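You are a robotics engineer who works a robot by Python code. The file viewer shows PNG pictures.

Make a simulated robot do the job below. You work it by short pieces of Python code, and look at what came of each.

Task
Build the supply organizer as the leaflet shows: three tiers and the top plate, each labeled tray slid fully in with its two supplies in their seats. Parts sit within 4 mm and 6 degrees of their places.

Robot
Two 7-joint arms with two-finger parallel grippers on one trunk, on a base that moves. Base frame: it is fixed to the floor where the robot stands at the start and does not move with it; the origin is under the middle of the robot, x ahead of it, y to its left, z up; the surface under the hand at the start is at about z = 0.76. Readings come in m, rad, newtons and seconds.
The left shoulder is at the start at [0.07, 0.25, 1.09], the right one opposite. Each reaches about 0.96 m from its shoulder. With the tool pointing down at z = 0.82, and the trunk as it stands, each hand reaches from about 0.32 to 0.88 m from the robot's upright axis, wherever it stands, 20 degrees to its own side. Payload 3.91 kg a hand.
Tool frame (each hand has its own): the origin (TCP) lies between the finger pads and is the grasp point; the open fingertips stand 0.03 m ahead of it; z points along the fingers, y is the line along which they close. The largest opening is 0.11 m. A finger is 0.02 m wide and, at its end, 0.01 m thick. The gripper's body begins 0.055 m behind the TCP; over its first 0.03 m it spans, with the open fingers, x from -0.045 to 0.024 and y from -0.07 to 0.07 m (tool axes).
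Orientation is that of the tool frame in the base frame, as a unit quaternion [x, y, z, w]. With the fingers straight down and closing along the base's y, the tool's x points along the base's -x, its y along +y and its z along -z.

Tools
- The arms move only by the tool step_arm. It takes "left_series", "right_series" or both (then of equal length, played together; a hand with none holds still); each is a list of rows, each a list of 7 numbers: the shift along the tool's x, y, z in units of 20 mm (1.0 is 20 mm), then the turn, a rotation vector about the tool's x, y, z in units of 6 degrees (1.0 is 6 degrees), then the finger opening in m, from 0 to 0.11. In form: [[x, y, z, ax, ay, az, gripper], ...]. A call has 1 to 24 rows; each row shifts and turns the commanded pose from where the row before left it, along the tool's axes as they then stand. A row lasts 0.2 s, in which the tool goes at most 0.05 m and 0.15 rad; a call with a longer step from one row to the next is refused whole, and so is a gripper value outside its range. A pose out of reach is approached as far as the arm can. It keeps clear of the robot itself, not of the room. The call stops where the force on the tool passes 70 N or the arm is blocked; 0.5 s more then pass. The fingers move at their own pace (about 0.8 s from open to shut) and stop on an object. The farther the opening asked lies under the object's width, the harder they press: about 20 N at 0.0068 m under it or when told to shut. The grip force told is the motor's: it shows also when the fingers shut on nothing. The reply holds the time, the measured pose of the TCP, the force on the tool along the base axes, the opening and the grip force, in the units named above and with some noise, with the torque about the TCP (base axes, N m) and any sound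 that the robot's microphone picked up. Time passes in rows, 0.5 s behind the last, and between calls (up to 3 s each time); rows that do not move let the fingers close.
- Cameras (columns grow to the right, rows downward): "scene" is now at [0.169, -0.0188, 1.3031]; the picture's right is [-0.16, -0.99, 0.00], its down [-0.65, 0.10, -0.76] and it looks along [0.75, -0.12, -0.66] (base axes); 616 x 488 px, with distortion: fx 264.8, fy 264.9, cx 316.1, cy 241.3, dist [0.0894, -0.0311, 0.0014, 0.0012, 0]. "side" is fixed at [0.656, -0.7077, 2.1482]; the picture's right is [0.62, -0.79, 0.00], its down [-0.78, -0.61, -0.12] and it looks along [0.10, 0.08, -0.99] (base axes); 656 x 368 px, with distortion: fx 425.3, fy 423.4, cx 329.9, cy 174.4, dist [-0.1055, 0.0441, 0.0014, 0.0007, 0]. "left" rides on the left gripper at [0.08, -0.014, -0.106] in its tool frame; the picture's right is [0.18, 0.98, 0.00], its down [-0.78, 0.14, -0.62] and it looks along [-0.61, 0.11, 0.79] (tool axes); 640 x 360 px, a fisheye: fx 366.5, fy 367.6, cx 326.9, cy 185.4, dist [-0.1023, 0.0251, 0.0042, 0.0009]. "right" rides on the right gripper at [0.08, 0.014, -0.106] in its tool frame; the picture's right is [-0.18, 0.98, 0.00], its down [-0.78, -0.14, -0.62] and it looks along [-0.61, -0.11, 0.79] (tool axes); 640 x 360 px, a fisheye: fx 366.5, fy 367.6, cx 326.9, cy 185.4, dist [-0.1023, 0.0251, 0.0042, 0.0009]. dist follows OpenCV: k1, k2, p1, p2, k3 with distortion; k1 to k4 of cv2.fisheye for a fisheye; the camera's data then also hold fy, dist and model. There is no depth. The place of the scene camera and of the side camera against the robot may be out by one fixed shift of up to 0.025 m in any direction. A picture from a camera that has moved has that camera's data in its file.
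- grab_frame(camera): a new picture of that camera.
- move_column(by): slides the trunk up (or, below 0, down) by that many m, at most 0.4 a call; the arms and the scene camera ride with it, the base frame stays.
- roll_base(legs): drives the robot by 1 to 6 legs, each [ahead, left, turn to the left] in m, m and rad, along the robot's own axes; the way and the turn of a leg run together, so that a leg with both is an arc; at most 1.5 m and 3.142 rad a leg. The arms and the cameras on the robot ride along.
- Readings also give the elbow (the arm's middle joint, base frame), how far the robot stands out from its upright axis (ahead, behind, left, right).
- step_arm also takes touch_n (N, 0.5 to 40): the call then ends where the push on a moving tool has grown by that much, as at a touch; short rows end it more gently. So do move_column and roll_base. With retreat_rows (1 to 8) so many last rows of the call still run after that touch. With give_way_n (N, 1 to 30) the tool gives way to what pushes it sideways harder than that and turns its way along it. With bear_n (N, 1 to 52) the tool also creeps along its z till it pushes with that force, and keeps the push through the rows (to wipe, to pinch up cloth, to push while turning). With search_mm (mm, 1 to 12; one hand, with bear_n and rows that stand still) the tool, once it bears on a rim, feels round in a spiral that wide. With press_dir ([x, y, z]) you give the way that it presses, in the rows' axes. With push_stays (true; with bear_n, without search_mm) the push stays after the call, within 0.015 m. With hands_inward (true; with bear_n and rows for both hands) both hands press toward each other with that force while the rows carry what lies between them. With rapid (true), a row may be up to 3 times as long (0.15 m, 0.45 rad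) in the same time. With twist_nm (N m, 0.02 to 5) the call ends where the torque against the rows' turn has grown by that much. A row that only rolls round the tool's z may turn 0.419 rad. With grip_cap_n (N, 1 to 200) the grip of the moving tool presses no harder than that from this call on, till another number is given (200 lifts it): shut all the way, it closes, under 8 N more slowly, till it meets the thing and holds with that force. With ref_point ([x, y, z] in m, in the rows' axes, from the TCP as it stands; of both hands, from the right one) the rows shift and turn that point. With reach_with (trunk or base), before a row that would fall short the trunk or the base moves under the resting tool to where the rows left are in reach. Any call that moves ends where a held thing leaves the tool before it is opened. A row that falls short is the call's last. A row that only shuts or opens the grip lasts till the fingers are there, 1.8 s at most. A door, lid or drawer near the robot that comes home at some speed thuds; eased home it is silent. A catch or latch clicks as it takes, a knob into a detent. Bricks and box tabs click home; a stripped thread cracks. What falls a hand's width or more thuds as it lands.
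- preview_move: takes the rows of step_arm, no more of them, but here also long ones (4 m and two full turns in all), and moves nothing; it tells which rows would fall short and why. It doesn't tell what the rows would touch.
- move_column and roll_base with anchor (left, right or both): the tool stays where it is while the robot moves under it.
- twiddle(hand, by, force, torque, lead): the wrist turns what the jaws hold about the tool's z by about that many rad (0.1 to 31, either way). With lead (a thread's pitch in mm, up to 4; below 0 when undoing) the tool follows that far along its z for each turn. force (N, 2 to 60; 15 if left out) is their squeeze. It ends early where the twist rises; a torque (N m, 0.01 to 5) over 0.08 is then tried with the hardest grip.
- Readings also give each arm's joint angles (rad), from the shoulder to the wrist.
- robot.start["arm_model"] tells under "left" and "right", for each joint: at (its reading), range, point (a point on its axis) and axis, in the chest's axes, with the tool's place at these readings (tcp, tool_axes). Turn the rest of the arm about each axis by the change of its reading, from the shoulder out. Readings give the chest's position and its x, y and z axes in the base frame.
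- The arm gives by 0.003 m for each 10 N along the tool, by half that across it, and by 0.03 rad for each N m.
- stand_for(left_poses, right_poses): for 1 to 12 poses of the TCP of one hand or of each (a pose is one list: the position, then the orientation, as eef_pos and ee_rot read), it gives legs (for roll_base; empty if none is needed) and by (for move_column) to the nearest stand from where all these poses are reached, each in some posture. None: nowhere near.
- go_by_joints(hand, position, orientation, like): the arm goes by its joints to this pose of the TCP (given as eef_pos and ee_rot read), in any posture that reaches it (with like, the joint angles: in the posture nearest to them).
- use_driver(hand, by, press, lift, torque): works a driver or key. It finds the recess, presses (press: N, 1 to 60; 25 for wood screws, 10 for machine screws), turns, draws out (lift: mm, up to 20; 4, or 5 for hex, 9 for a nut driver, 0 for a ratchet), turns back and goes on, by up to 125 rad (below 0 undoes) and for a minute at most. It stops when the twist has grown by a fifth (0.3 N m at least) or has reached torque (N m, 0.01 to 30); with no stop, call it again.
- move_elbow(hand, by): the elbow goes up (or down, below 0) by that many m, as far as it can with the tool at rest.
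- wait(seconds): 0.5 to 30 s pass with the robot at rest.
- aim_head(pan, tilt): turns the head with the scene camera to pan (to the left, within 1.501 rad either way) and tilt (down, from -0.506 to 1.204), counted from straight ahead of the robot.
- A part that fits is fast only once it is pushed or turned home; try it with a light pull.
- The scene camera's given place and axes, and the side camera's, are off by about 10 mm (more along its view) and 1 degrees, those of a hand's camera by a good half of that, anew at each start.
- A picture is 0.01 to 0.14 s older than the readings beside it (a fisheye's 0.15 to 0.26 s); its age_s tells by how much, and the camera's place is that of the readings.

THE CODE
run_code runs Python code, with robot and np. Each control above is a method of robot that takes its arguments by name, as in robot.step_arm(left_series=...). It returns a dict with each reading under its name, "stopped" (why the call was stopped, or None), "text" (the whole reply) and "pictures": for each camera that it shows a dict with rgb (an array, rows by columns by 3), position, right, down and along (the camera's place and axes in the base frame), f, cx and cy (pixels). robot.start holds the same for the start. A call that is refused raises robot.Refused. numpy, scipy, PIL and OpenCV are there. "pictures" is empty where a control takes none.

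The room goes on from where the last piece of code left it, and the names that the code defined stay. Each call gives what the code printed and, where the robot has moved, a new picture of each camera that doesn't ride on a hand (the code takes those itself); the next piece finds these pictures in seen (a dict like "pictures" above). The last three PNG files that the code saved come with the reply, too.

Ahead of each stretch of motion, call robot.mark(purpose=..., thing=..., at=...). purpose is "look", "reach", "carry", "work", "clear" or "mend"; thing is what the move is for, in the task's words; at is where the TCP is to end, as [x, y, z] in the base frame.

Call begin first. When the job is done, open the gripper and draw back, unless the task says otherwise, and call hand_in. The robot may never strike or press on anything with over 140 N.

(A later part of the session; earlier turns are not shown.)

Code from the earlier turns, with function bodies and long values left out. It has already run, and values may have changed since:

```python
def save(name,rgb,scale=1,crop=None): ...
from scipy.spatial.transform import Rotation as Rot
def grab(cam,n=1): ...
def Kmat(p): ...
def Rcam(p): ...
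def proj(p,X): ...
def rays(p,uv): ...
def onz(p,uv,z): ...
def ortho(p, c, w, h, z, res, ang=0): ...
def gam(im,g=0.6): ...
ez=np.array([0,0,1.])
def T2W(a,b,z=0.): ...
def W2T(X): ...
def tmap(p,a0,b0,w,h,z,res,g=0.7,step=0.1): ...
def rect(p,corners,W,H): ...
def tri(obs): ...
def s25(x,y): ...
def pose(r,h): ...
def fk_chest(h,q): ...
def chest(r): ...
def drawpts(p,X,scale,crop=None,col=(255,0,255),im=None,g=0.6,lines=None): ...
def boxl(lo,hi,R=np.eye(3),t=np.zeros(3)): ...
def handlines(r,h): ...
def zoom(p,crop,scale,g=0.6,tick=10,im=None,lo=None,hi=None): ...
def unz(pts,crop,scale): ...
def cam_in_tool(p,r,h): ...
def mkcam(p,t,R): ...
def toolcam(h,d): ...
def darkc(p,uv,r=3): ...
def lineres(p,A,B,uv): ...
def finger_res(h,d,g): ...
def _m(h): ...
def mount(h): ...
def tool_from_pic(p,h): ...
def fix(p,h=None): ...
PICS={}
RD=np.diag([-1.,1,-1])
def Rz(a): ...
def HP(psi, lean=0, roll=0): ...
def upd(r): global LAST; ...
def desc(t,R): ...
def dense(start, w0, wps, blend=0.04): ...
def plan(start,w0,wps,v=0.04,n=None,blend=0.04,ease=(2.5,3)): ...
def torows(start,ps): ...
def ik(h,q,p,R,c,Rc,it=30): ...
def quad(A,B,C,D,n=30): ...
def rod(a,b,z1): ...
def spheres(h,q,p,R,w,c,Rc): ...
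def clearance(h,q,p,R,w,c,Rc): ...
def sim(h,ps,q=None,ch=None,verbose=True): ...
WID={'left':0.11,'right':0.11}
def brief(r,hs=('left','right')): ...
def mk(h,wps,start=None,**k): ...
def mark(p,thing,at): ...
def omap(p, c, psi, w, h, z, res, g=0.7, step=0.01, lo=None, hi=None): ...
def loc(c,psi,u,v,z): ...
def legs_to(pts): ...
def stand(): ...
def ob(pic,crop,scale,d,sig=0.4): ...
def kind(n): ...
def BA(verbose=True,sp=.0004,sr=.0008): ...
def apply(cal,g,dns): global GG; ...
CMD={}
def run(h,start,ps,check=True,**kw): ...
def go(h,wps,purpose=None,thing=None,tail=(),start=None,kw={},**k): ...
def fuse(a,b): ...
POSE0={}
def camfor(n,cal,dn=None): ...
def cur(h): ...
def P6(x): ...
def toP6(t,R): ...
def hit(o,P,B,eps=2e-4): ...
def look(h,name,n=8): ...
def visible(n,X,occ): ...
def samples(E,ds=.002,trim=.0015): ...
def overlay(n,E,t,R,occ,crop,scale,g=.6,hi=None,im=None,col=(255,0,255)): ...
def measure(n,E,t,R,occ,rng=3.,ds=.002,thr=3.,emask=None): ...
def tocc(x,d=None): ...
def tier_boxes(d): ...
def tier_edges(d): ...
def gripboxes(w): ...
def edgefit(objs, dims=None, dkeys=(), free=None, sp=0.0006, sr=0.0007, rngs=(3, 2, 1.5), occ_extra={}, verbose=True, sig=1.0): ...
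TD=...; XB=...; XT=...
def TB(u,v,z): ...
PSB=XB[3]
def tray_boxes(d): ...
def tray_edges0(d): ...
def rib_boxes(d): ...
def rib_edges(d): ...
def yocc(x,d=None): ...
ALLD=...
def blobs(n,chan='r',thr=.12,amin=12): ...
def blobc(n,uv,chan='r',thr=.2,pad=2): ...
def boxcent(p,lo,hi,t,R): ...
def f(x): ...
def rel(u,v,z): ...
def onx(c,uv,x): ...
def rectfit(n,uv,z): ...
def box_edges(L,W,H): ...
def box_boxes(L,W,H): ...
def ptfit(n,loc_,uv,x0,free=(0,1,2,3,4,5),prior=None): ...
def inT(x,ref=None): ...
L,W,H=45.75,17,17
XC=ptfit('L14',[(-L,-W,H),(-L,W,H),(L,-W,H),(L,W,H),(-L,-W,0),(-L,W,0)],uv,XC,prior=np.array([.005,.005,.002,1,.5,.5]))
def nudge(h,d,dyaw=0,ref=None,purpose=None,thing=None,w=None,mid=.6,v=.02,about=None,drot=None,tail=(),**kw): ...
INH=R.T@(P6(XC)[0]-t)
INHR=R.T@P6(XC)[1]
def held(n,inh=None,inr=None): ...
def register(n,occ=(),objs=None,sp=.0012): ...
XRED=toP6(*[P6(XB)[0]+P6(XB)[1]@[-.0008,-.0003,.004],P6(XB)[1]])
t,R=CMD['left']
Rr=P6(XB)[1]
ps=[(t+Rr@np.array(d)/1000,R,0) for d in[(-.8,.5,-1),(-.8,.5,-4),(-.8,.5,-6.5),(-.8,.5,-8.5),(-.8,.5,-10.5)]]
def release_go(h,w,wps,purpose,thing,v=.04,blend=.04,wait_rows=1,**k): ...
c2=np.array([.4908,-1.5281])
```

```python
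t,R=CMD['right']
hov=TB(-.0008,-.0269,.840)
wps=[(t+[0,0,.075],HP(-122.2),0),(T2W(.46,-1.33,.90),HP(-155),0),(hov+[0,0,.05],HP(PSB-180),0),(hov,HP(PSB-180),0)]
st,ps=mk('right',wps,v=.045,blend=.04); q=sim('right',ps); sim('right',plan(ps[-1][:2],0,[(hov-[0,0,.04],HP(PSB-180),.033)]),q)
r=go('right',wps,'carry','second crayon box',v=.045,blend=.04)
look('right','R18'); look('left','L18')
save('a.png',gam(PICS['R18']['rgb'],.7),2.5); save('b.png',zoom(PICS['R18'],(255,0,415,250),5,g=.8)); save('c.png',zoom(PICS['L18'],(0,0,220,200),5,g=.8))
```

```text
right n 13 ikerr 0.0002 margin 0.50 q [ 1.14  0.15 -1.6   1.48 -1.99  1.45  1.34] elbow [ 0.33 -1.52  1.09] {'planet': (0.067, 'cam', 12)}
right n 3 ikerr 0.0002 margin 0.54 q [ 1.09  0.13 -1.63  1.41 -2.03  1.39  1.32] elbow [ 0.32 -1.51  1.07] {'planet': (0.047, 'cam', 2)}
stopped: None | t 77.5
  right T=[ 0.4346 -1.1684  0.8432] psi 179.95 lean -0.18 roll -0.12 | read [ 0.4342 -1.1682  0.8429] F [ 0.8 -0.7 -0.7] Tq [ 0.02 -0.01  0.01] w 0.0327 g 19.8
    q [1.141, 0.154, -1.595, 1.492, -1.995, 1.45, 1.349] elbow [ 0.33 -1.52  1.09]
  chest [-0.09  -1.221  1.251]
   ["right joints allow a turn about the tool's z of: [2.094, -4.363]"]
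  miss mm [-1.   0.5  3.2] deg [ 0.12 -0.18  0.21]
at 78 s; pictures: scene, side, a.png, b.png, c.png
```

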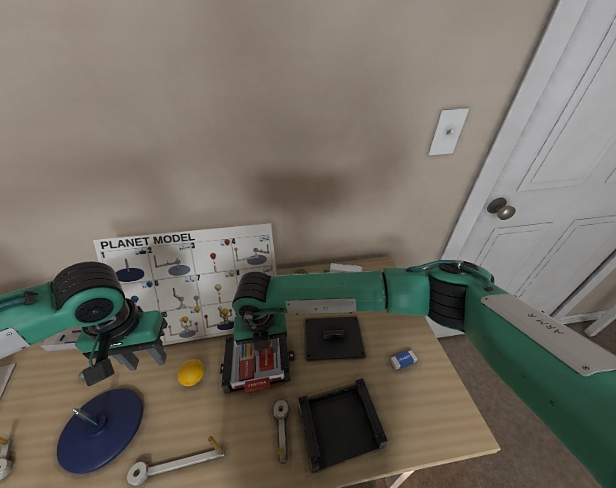

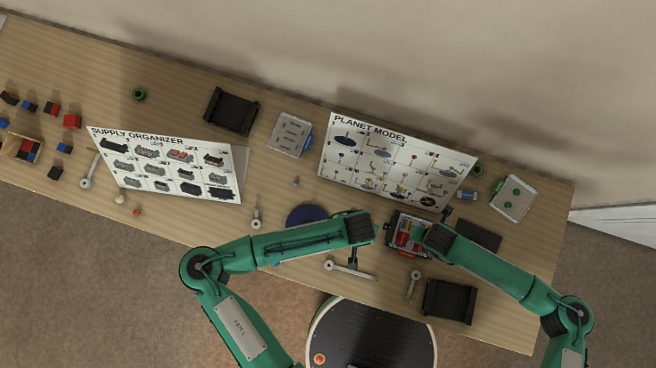

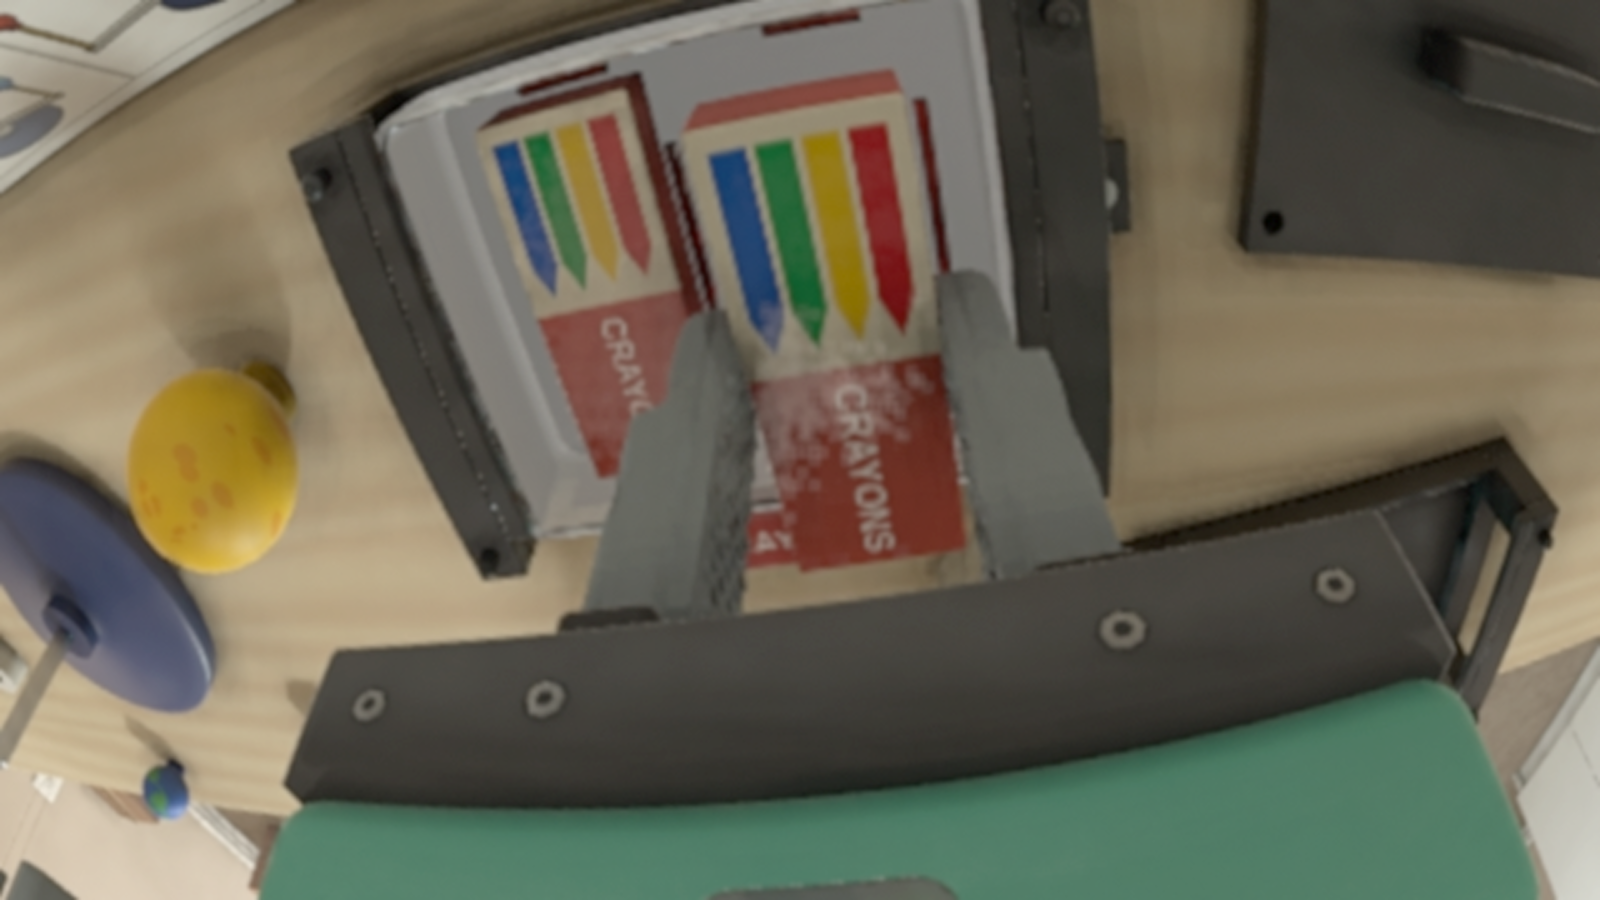

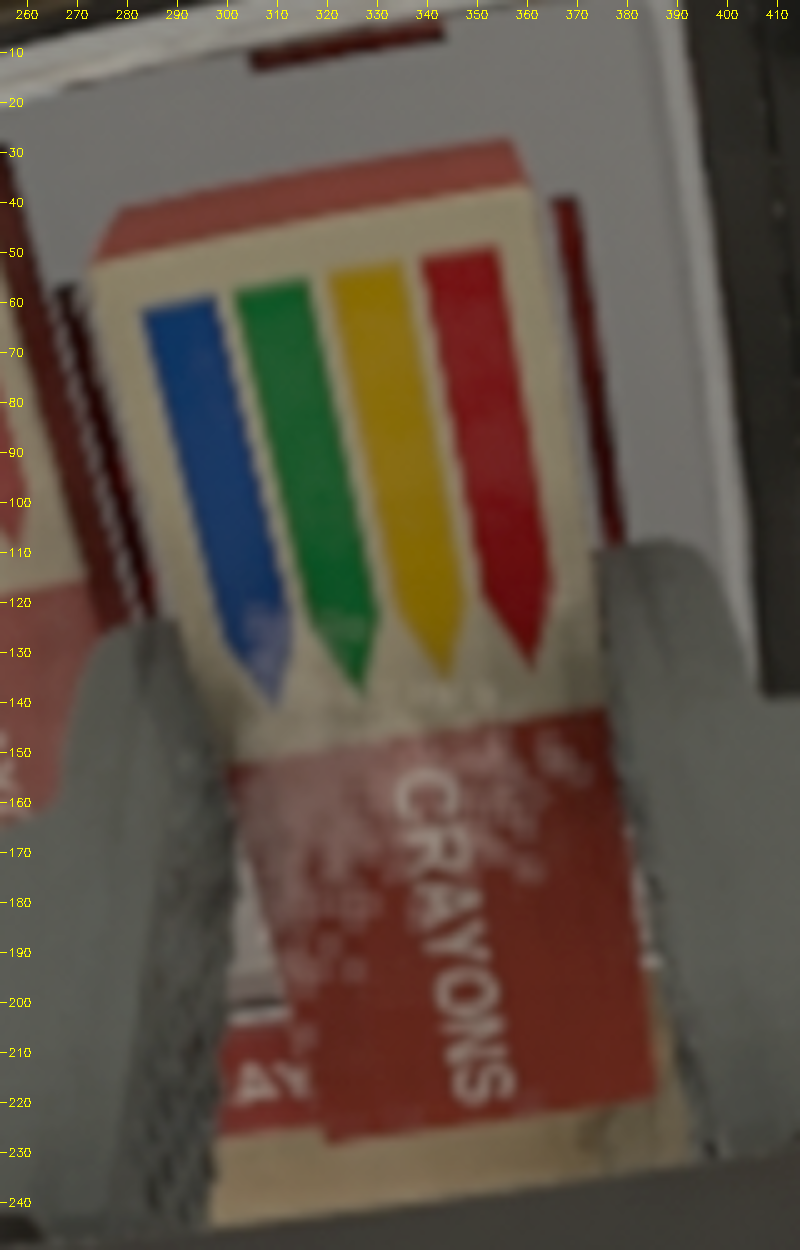

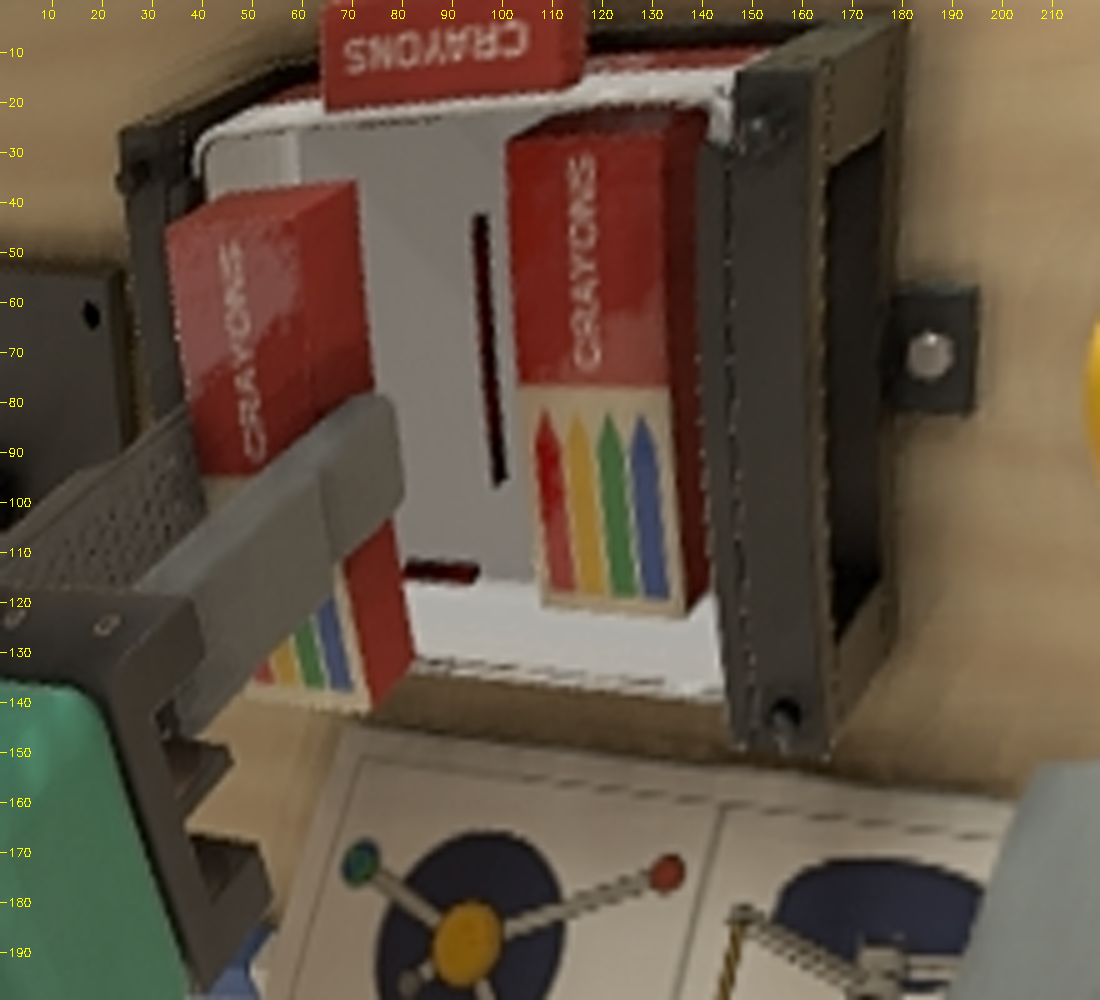

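```python
t,R=POSE0['R18']; XC=toP6(t+R@[-.0012,0,.0385],R@RD)
register('R18',[(*P6(XC),box_boxes(94,36,17)(0)),yocc(XRED)],[XB,XT])
uv=unz([(89,266),(531,183),(325,1146),(660,1098),(122,208),(513,137)],(255,0),5)
XC=ptfit('R18',[(-L,-W,H),(-L,W,H),(L,-W,H),(L,W,H),(-L,-W,0),(-L,W,0)],uv,XC,prior=np.array([.005,.005,.002,1,.5,.5]))
e=inT(XC); print(e); t,R=PICS['R18']['tool']; INH=R.T@(P6(XC)[0]-t); INHR=R.T@P6(XC)[1]; print('in hand',INH)
save('a.png',np.hstack([omap(PICS['R18'],XB[:2],PSB,.17,.15,.7650,.0002,g=.8),omap(PICS['R18'],XB[:2],PSB,.17,.15,.7705,.0002,g=.8)]))
```

```text
{}
pose [ 0.4365 -1.142   0.7583 -0.257   0.      0.    ] +- [0.]
pose [ 0.2694 -1.316   0.7582  5.2529  0.      0.    ] +- [0.]
   0 R18 204 rms 0.44 [ 1.1  1.5 -0.3]
   1 R18 203 rms 0.23 [ 1.1  1.5 -0.3]
res px [-0.2 -0.4  0.3  0.   0.  -0.4  0.1 -0.1 -0.9  0.5  0.6  0.3]
[  -1.8225  -24.8665   45.2202 -179.6881   -0.7388    0.1819]
in hand [-0.0012  0.      0.0393]
at 78 s; pictures: a.png
```

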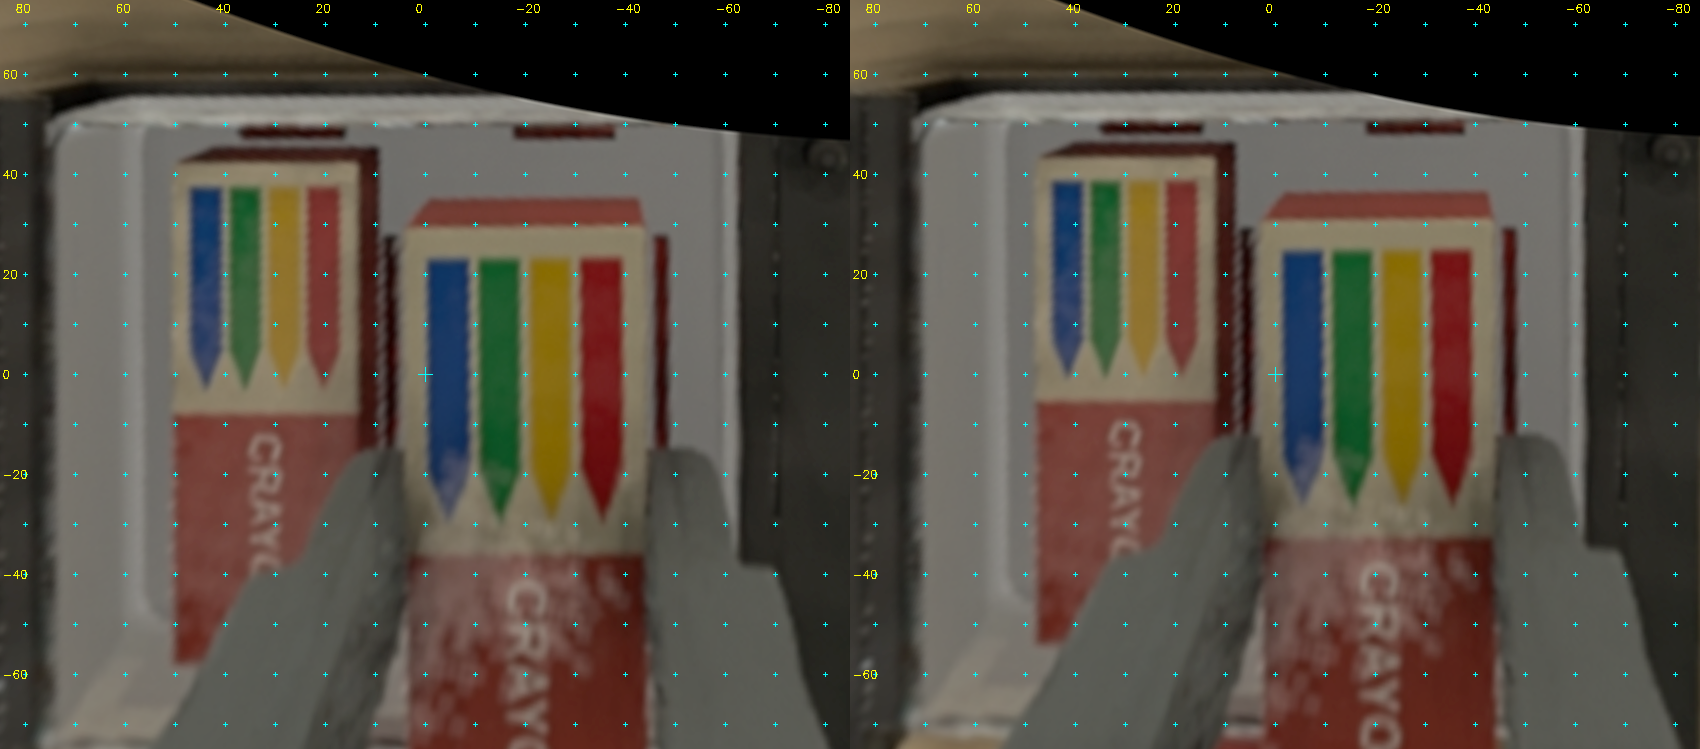

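```python
r=nudge('right',(1.7,-2.8,-28.5),-.3,purpose='carry',thing='second crayon box')
look('right','R19'); register('R19',[(*P6(held('R19')),box_boxes(94,36,17)(0)),yocc(XRED)],[XB,XT])
print(inT(held('R19')))
save('a.png',np.hstack([omap(PICS['R19'],XB[:2],PSB,.17,.15,.7705,.0002,g=.8),omap(PICS['R19'],XB[:2],PSB,.17,.15,held('R19')[2],.0002,g=.8)]))
```

```text
stopped: None | t 78.7
  right T=[ 0.4376 -1.1727  0.8135] psi 179.41 lean -0.11 roll 0.01 | read [ 0.4375 -1.1719  0.8137] F [ 0.1 -0.  -0.1] Tq [ 0.02  0.   -0.02] w 0.0327 g 19.8
    q [1.107, 0.148, -1.616, 1.443, -2.023, 1.405, 1.332] elbow [ 0.33 -1.52  1.08]
  chest [-0.09  -1.221  1.251]
   ["right joints allow a turn about the tool's z of: [2.094, -4.363]"]
  miss mm [ 0.3 -1.   2. ] deg [-0.01 -0.11 -0.03]
{}
pose [ 0.4365 -1.142   0.7583 -0.257   0.      0.    ] +- [0.]
pose [ 0.2694 -1.316   0.7582  5.2529  0.      0.    ] +- [0.]
   0 R19 258 rms 0.24 [1.2 0.4 1.1]
   1 R19 110 rms 0.21 [1.2 0.4 1.1]
[  1.4029 -30.1882  17.0346 179.6748  -0.6785  -0.0057]
at 79 s; pictures: scene, side, a.png
```

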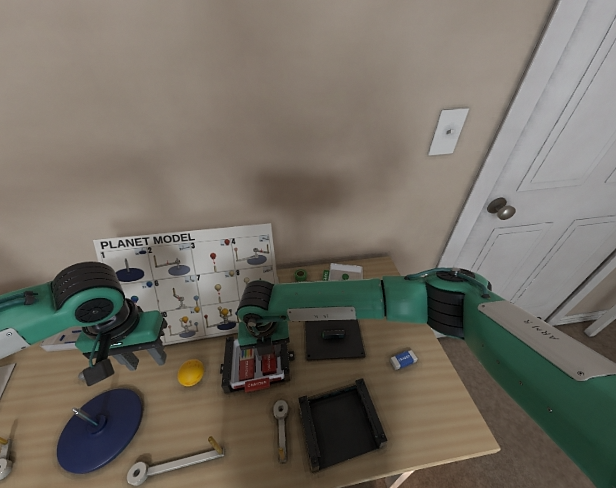

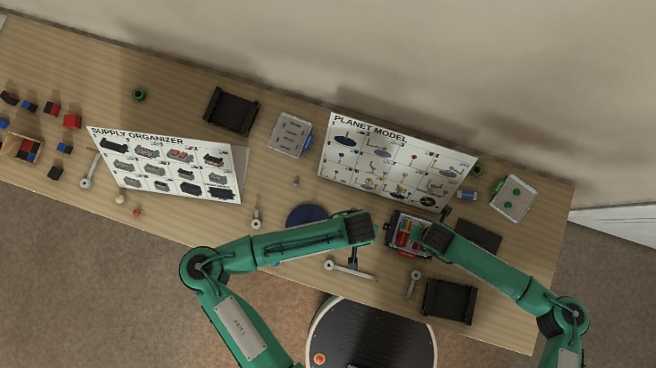

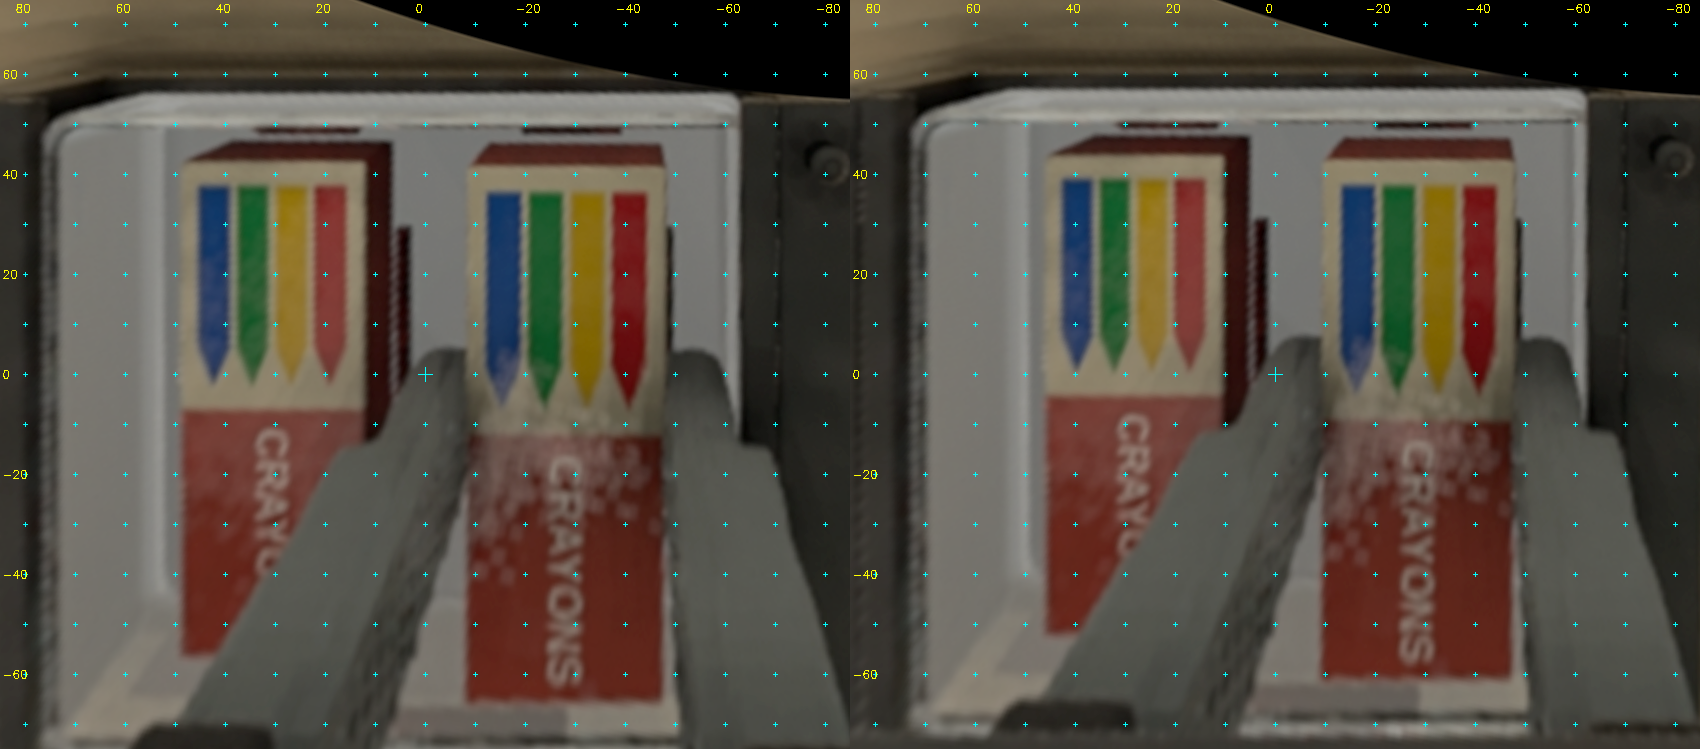

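```python
def settle(h,d,zs,thing,touch=3,ref=None,**kw):
    t,R=CMD.get(h) or cur(h); Rr=P6(XB if ref is None else ref)[1]
    ps=[(t+Rr@np.array([d[0],d[1],z])/1000,R,WID[h]) for z in zs]
    mark('carry',thing,ps[-1][0]); return run(h,(t,R),ps,touch_n=touch,**kw)
r=settle('right',(-.7,.8),(-1,-4.5,-7.5,-10,-12.5),'second crayon box')
look('right','R20'); register('R20',[(*P6(held('R20')),box_boxes(94,36,17)(0)),yocc(XRED)],[XB,XT])
print(inT(held('R20')))
look('left','L20')
save('a.png',gam(PICS['R20']['rgb'],.7),2); save('c.png',zoom(PICS['L20'],(0,0,220,200),5,g=.8))
```

```text
stopped: stopped in row 5 (right hand): the force on the tool changed by as much as was asked; the commanded pose now lies on the row's line, as far along as the tool got | t 80.1
  right T=[ 0.4363 -1.1696  0.8057] psi 179.45 lean -0.12 roll -0.00 | read [ 0.4356 -1.1689  0.8054] F [-0.4  0.4  0.3] Tq [ 0.03  0.01 -0.02] w 0.0327 g 20.0
    q [1.098, 0.138, -1.621, 1.424, -2.03, 1.396, 1.328] elbow [ 0.32 -1.52  1.07]
  chest [-0.09  -1.221  1.251]
   ["right joints allow a turn about the tool's z of: [2.094, -4.363]", "stopped in row 5 (right hand): the force on the tool changed by as much as was asked; the commanded pose now lies on the row's line, as far along as the tool got"]
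  miss mm [-0.2  1.3  6.7] deg [-0.   -0.12  0.  ]
{}
pose [ 0.4365 -1.142   0.7583 -0.257   0.      0.    ] +- [0.]
pose [ 0.2694 -1.316   0.7582  5.2529  0.      0.    ] +- [0.]
   0 R20 194 rms 0.51 [ 0.6  1.2 -0.8]
   1 R20 109 rms 0.16 [ 0.6  1.2 -0.8]
[  -0.5517  -26.4359    7.3357 -179.9656   -0.778     0.2611]
at 80 s; pictures: scene, side, a.png, c.png
```

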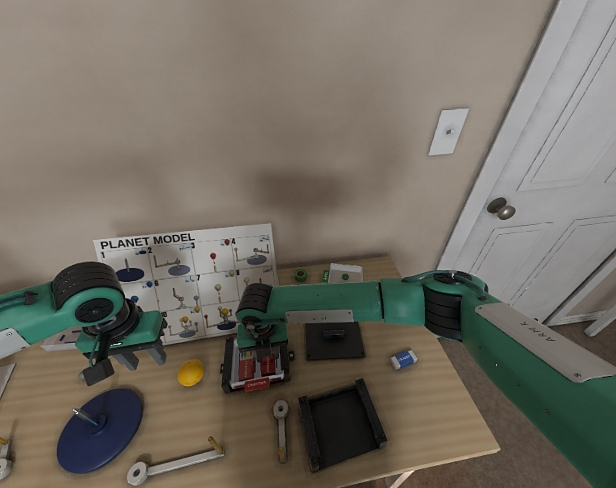

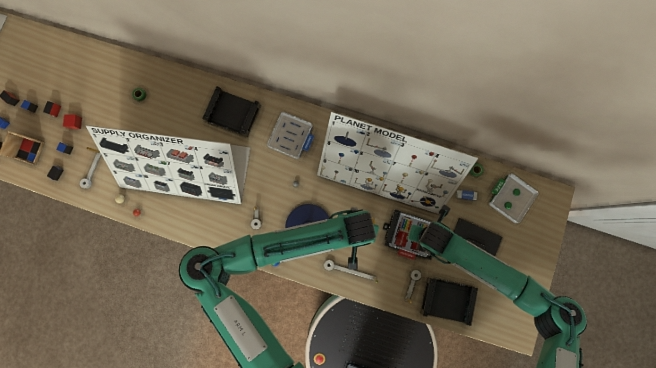

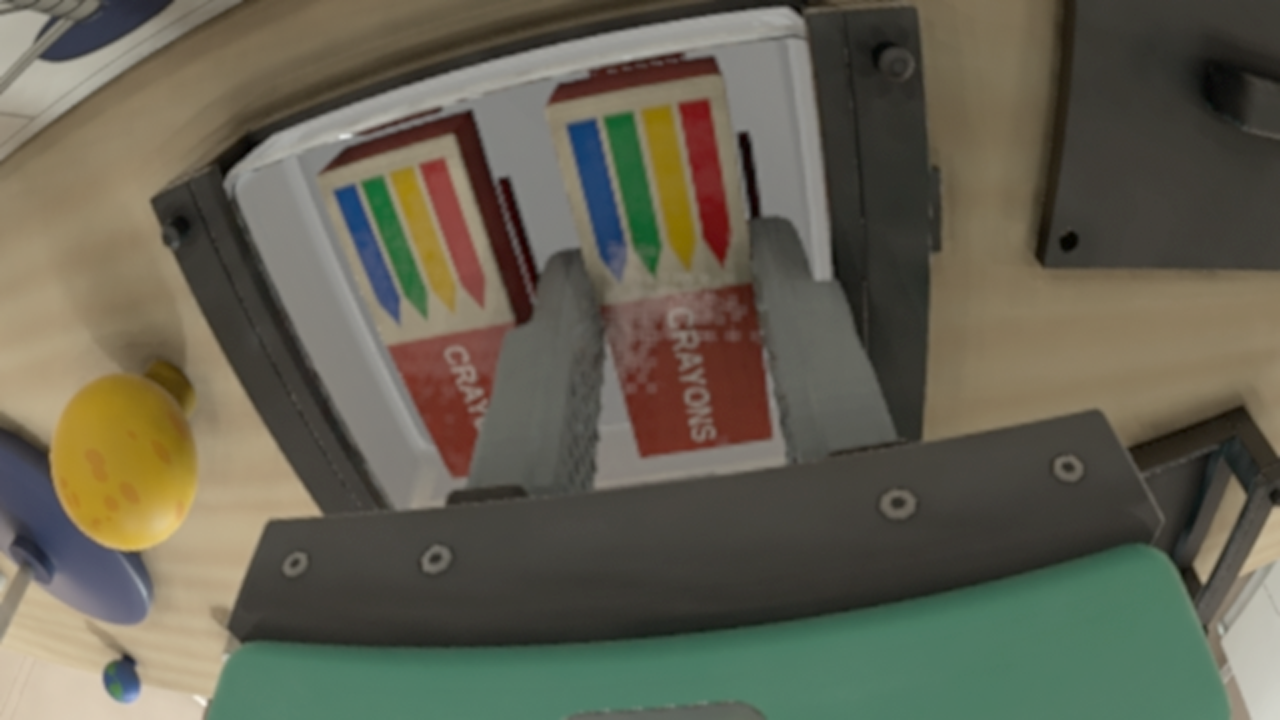

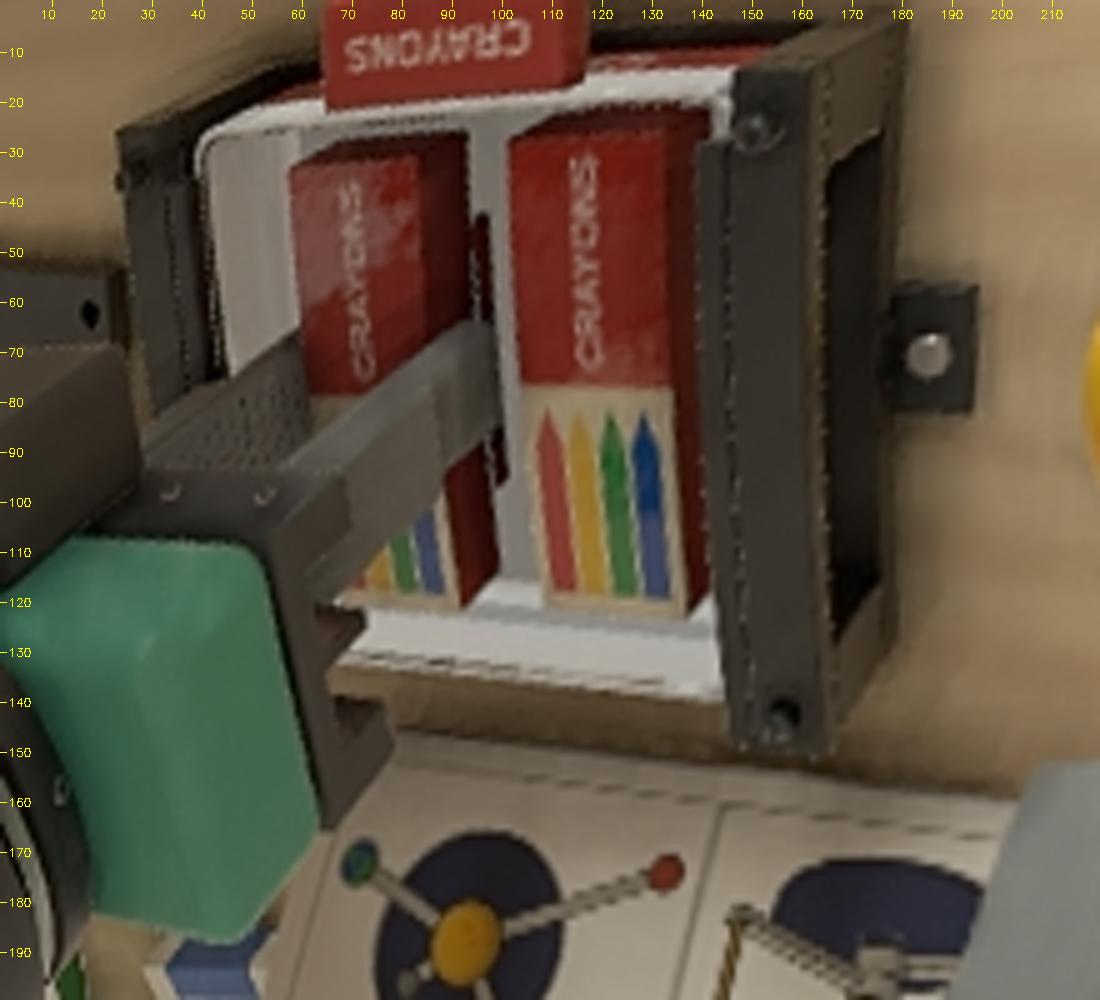

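```python
gB=loc(XT[:2],XT[3],0,-.0675,.855)
r=release_go('right',.0385,lambda t,R:[(t+[0,0,.085],R,.0385),(gB+[0,0,.035],HP(XT[3]-180),.044),(gB,HP(XT[3]-180),.044)],'reach','second tier',blend=.03)
look('right','R21'); look('left','L21')
register('R21',[],[XT]); print(desc(*PICS['R21']['tool']))
save('a.png',overlay('R21',tier_edges(TD),*P6(XT),[tocc(XT)],(0,0,640,360),2.5)); save('c.png',zoom(PICS['L21'],(0,0,220,200),5,g=.8))
```

```text
stopped: None | t 83.5
  right T=[ 0.2748 -1.3825  0.8552] psi -174.88 lean -0.14 roll -0.05 | read [ 0.2741 -1.3818  0.8548] F [-0.6 -0.2  0.8] Tq [0.   0.01 0.  ] w 0.044 g 0.1
    q [1.063, 0.775, -1.676, 2.231, -2.15, 1.443, 1.401] elbow [ 0.22 -1.74  1.1 ]
  chest [-0.091 -1.222  1.251]
   ["right joints allow a turn about the tool's z of: [2.094, -4.712]"]
  miss mm [-0.8  0.8  0.2] deg [ 0.07 -0.14 -0.13]
{}
pose [ 0.2694 -1.316   0.7582  5.2529  0.      0.    ] +- [0.]
   0 R21 465 rms 0.23 [ 1.6  1.  -0.5]
T=[ 0.2765 -1.3815  0.8548] psi -174.85 lean -0.15 roll -0.08
at 84 s; pictures: scene, side, a.png, c.png
```

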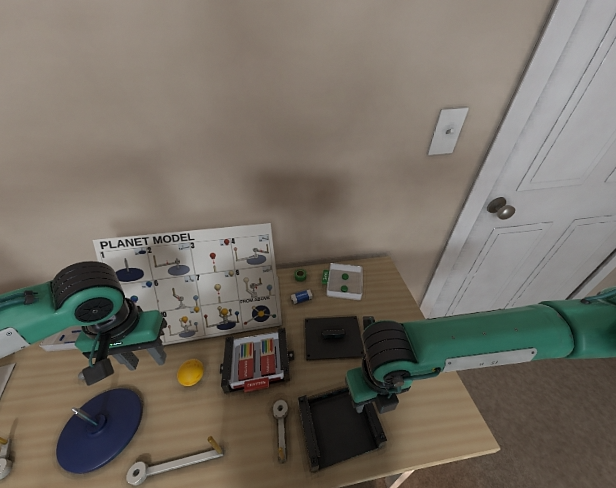

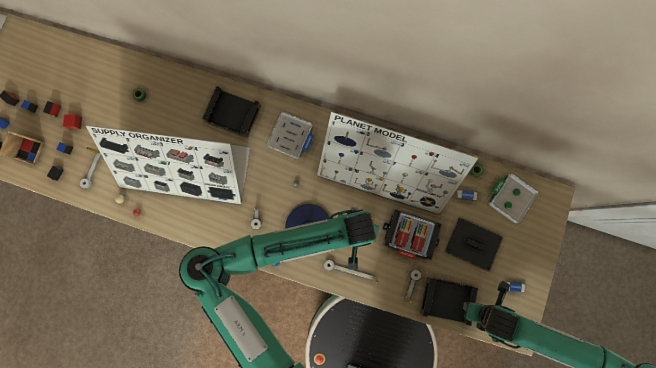

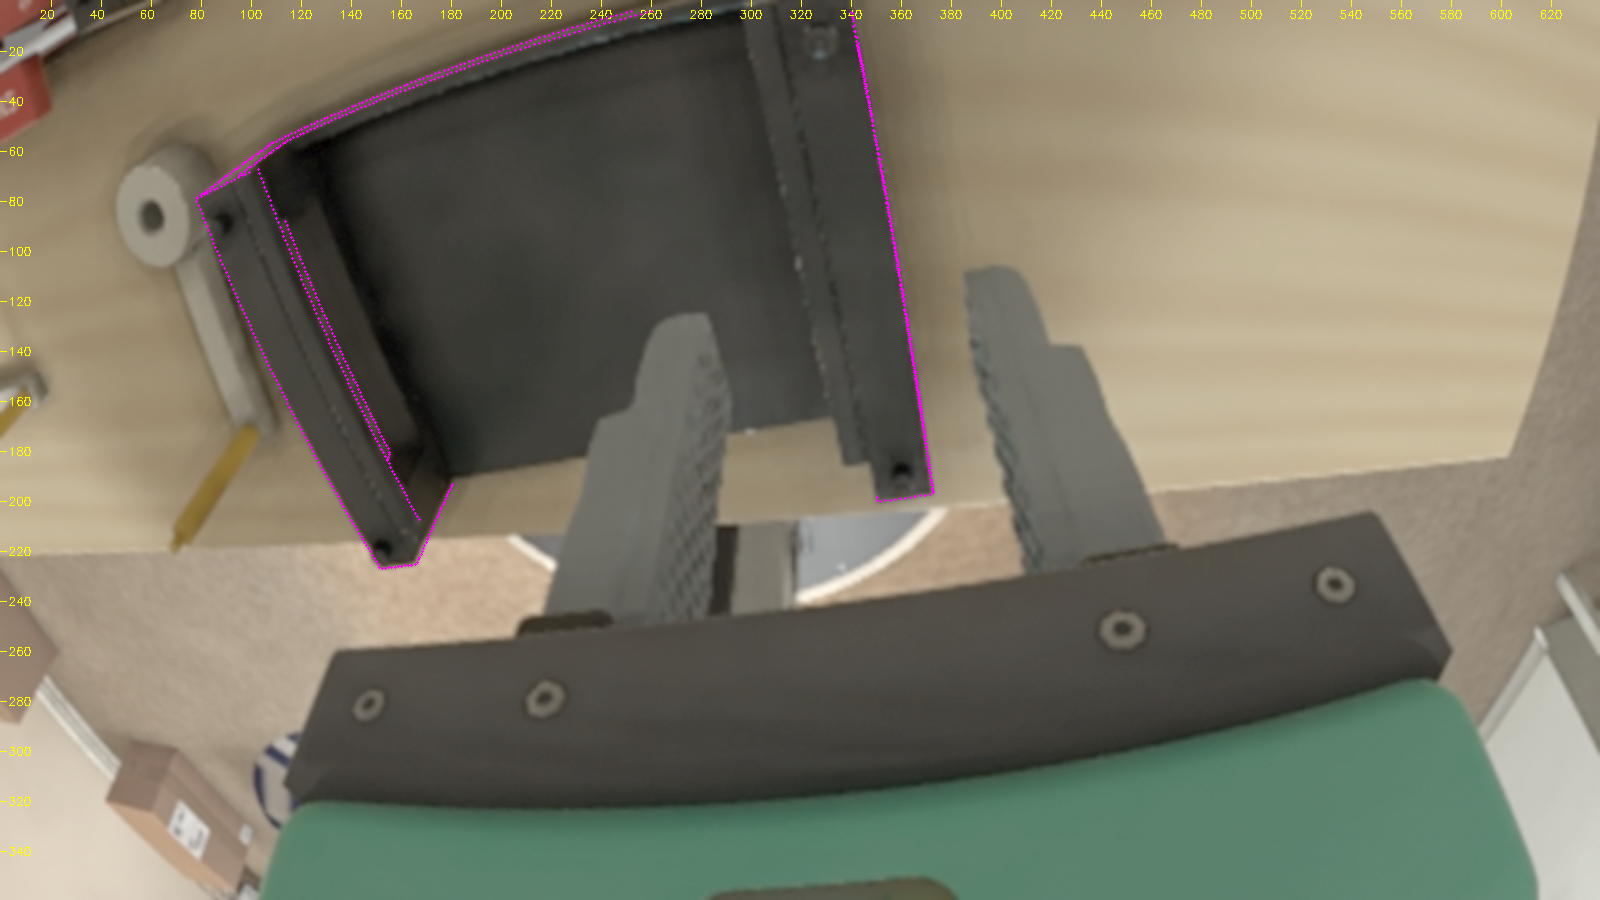

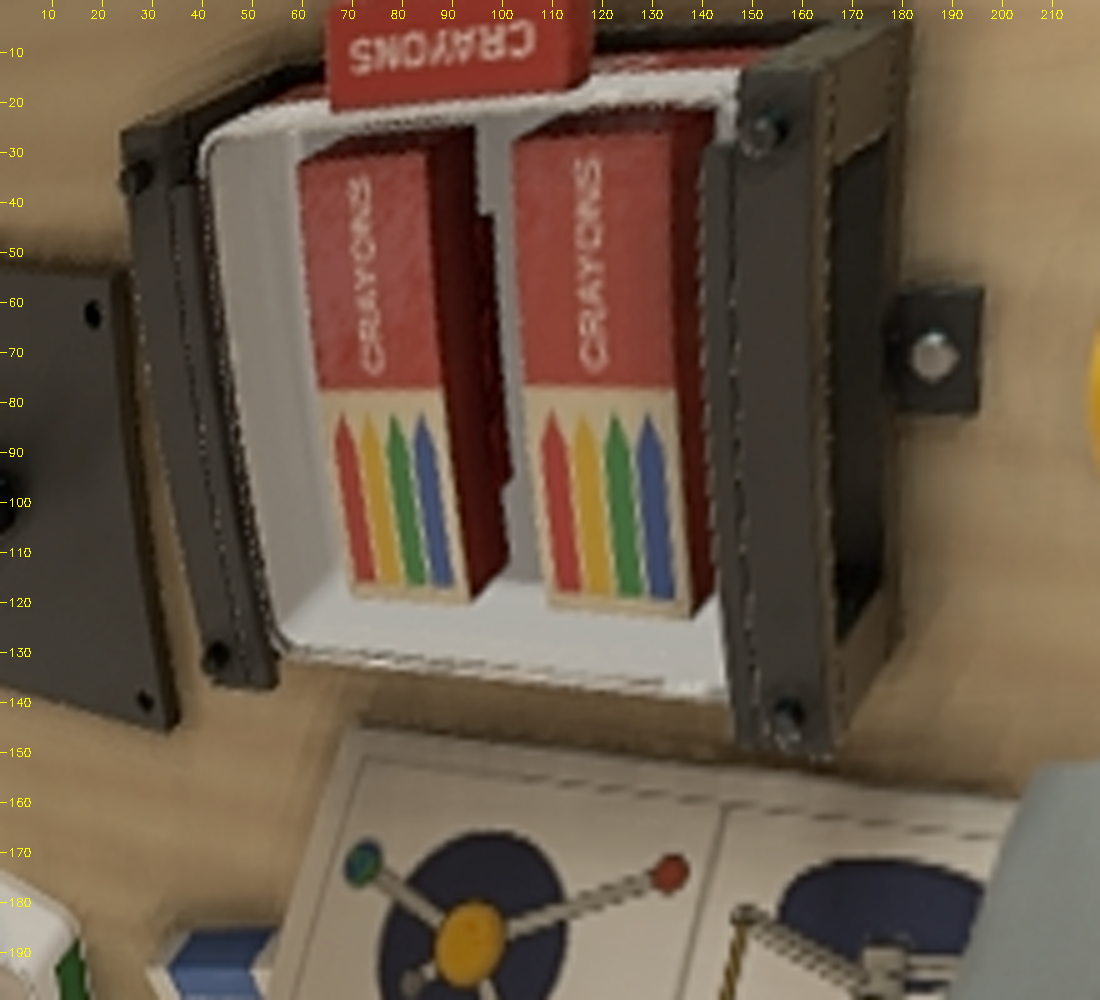

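```python
def deep_grip(h,tool,xy_target,R,zfloor,thing,w=.036):
    # tool: registered pose now; go down by the difference
    st=CMD.get(h) or cur(h); d=np.r_[(xy_target-tool[0])[:2],0]; Q=R@tool[1].T@st[1]
    z1=zfloor+.03+.009-tool[0][2]
    go(h,[(st[0]+d+ez*z1*.5,Q,w+.004),(st[0]+d+ez*z1,Q,w)],'reach',thing,start=st,v=.028)
    t,Q=CMD[h]
    ps=[(t+ez*z,Q,w) for z in(-.004,-.007,-.0095,-.012)]+[(t+ez*(-.012+.0008),Q,w),(t+ez*(-.012+.0008),Q,0.)]
    mark('reach',thing,ps[-1][0]); r=run(h,(t,Q),ps,touch_n=3,retreat_rows=2); CMD[h]=None; return r
r=deep_grip('right',PICS['R21']['tool'],loc(XT[:2],XT[3],0,-.0675,0),HP(XT[3]-180),.7628,'second tier')
look('right','R22'); t,R=POSE0['R22']
register('R22',[],[XT]); print(desc(*PICS['R22']['tool']))
save('a.png',overlay('R22',tier_edges(TD),*P6(XT),[tocc(XT)],(0,0,640,360),2.5))
```

```text
stopped: None | t 85.5
  right T=[ 0.2748 -1.3852  0.8022] psi -174.82 lean 0.16 roll 0.09 | read [ 0.2745 -1.3847  0.8024] F [ 0.6 -0.2 -0.6] Tq [0.01 0.02 0.02] w 0.0364 g 0.0
    q [0.991, 0.759, -1.728, 2.133, -2.238, 1.358, 1.372] elbow [ 0.22 -1.74  1.09]
  chest [-0.091 -1.222  1.254]
   ["right joints allow a turn about the tool's z of: [2.443, -4.712]"]
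  miss mm [ 0.1 -0.2  0.2] deg [-0.01  0.01 -0.17]
stopped: None | t 87.6
  right T=[ 0.2744 -1.3846  0.7939] psi -174.89 lean 0.25 roll 0.16 | read [ 0.2741 -1.3832  0.7933] F [ 0.   0.1 -0.1] Tq [ 0.04  0.03 -0.02] w 0.0196 g 20.1
    q [0.979, 0.75, -1.731, 2.114, -2.25, 1.347, 1.368] elbow [ 0.21 -1.74  1.08]
  chest [-0.091 -1.222  1.254]
   ["right joints allow a turn about the tool's z of: [2.443, -4.712]", 'a touch in row 4; it went on from row 5']
  miss mm [-0.4  0.4  3.1] deg [-0.09  0.1  -0.24]
{}
pose [ 0.2694 -1.316   0.7582  5.2529  0.      0.    ] +- [0.]
   0 R22 316 rms 0.25 [ 0.5  0.7 -0.3]
T=[ 0.2749 -1.3839  0.7936] psi -174.89 lean 0.25 roll 0.19
at 88 s; pictures: scene, side, a.png
```

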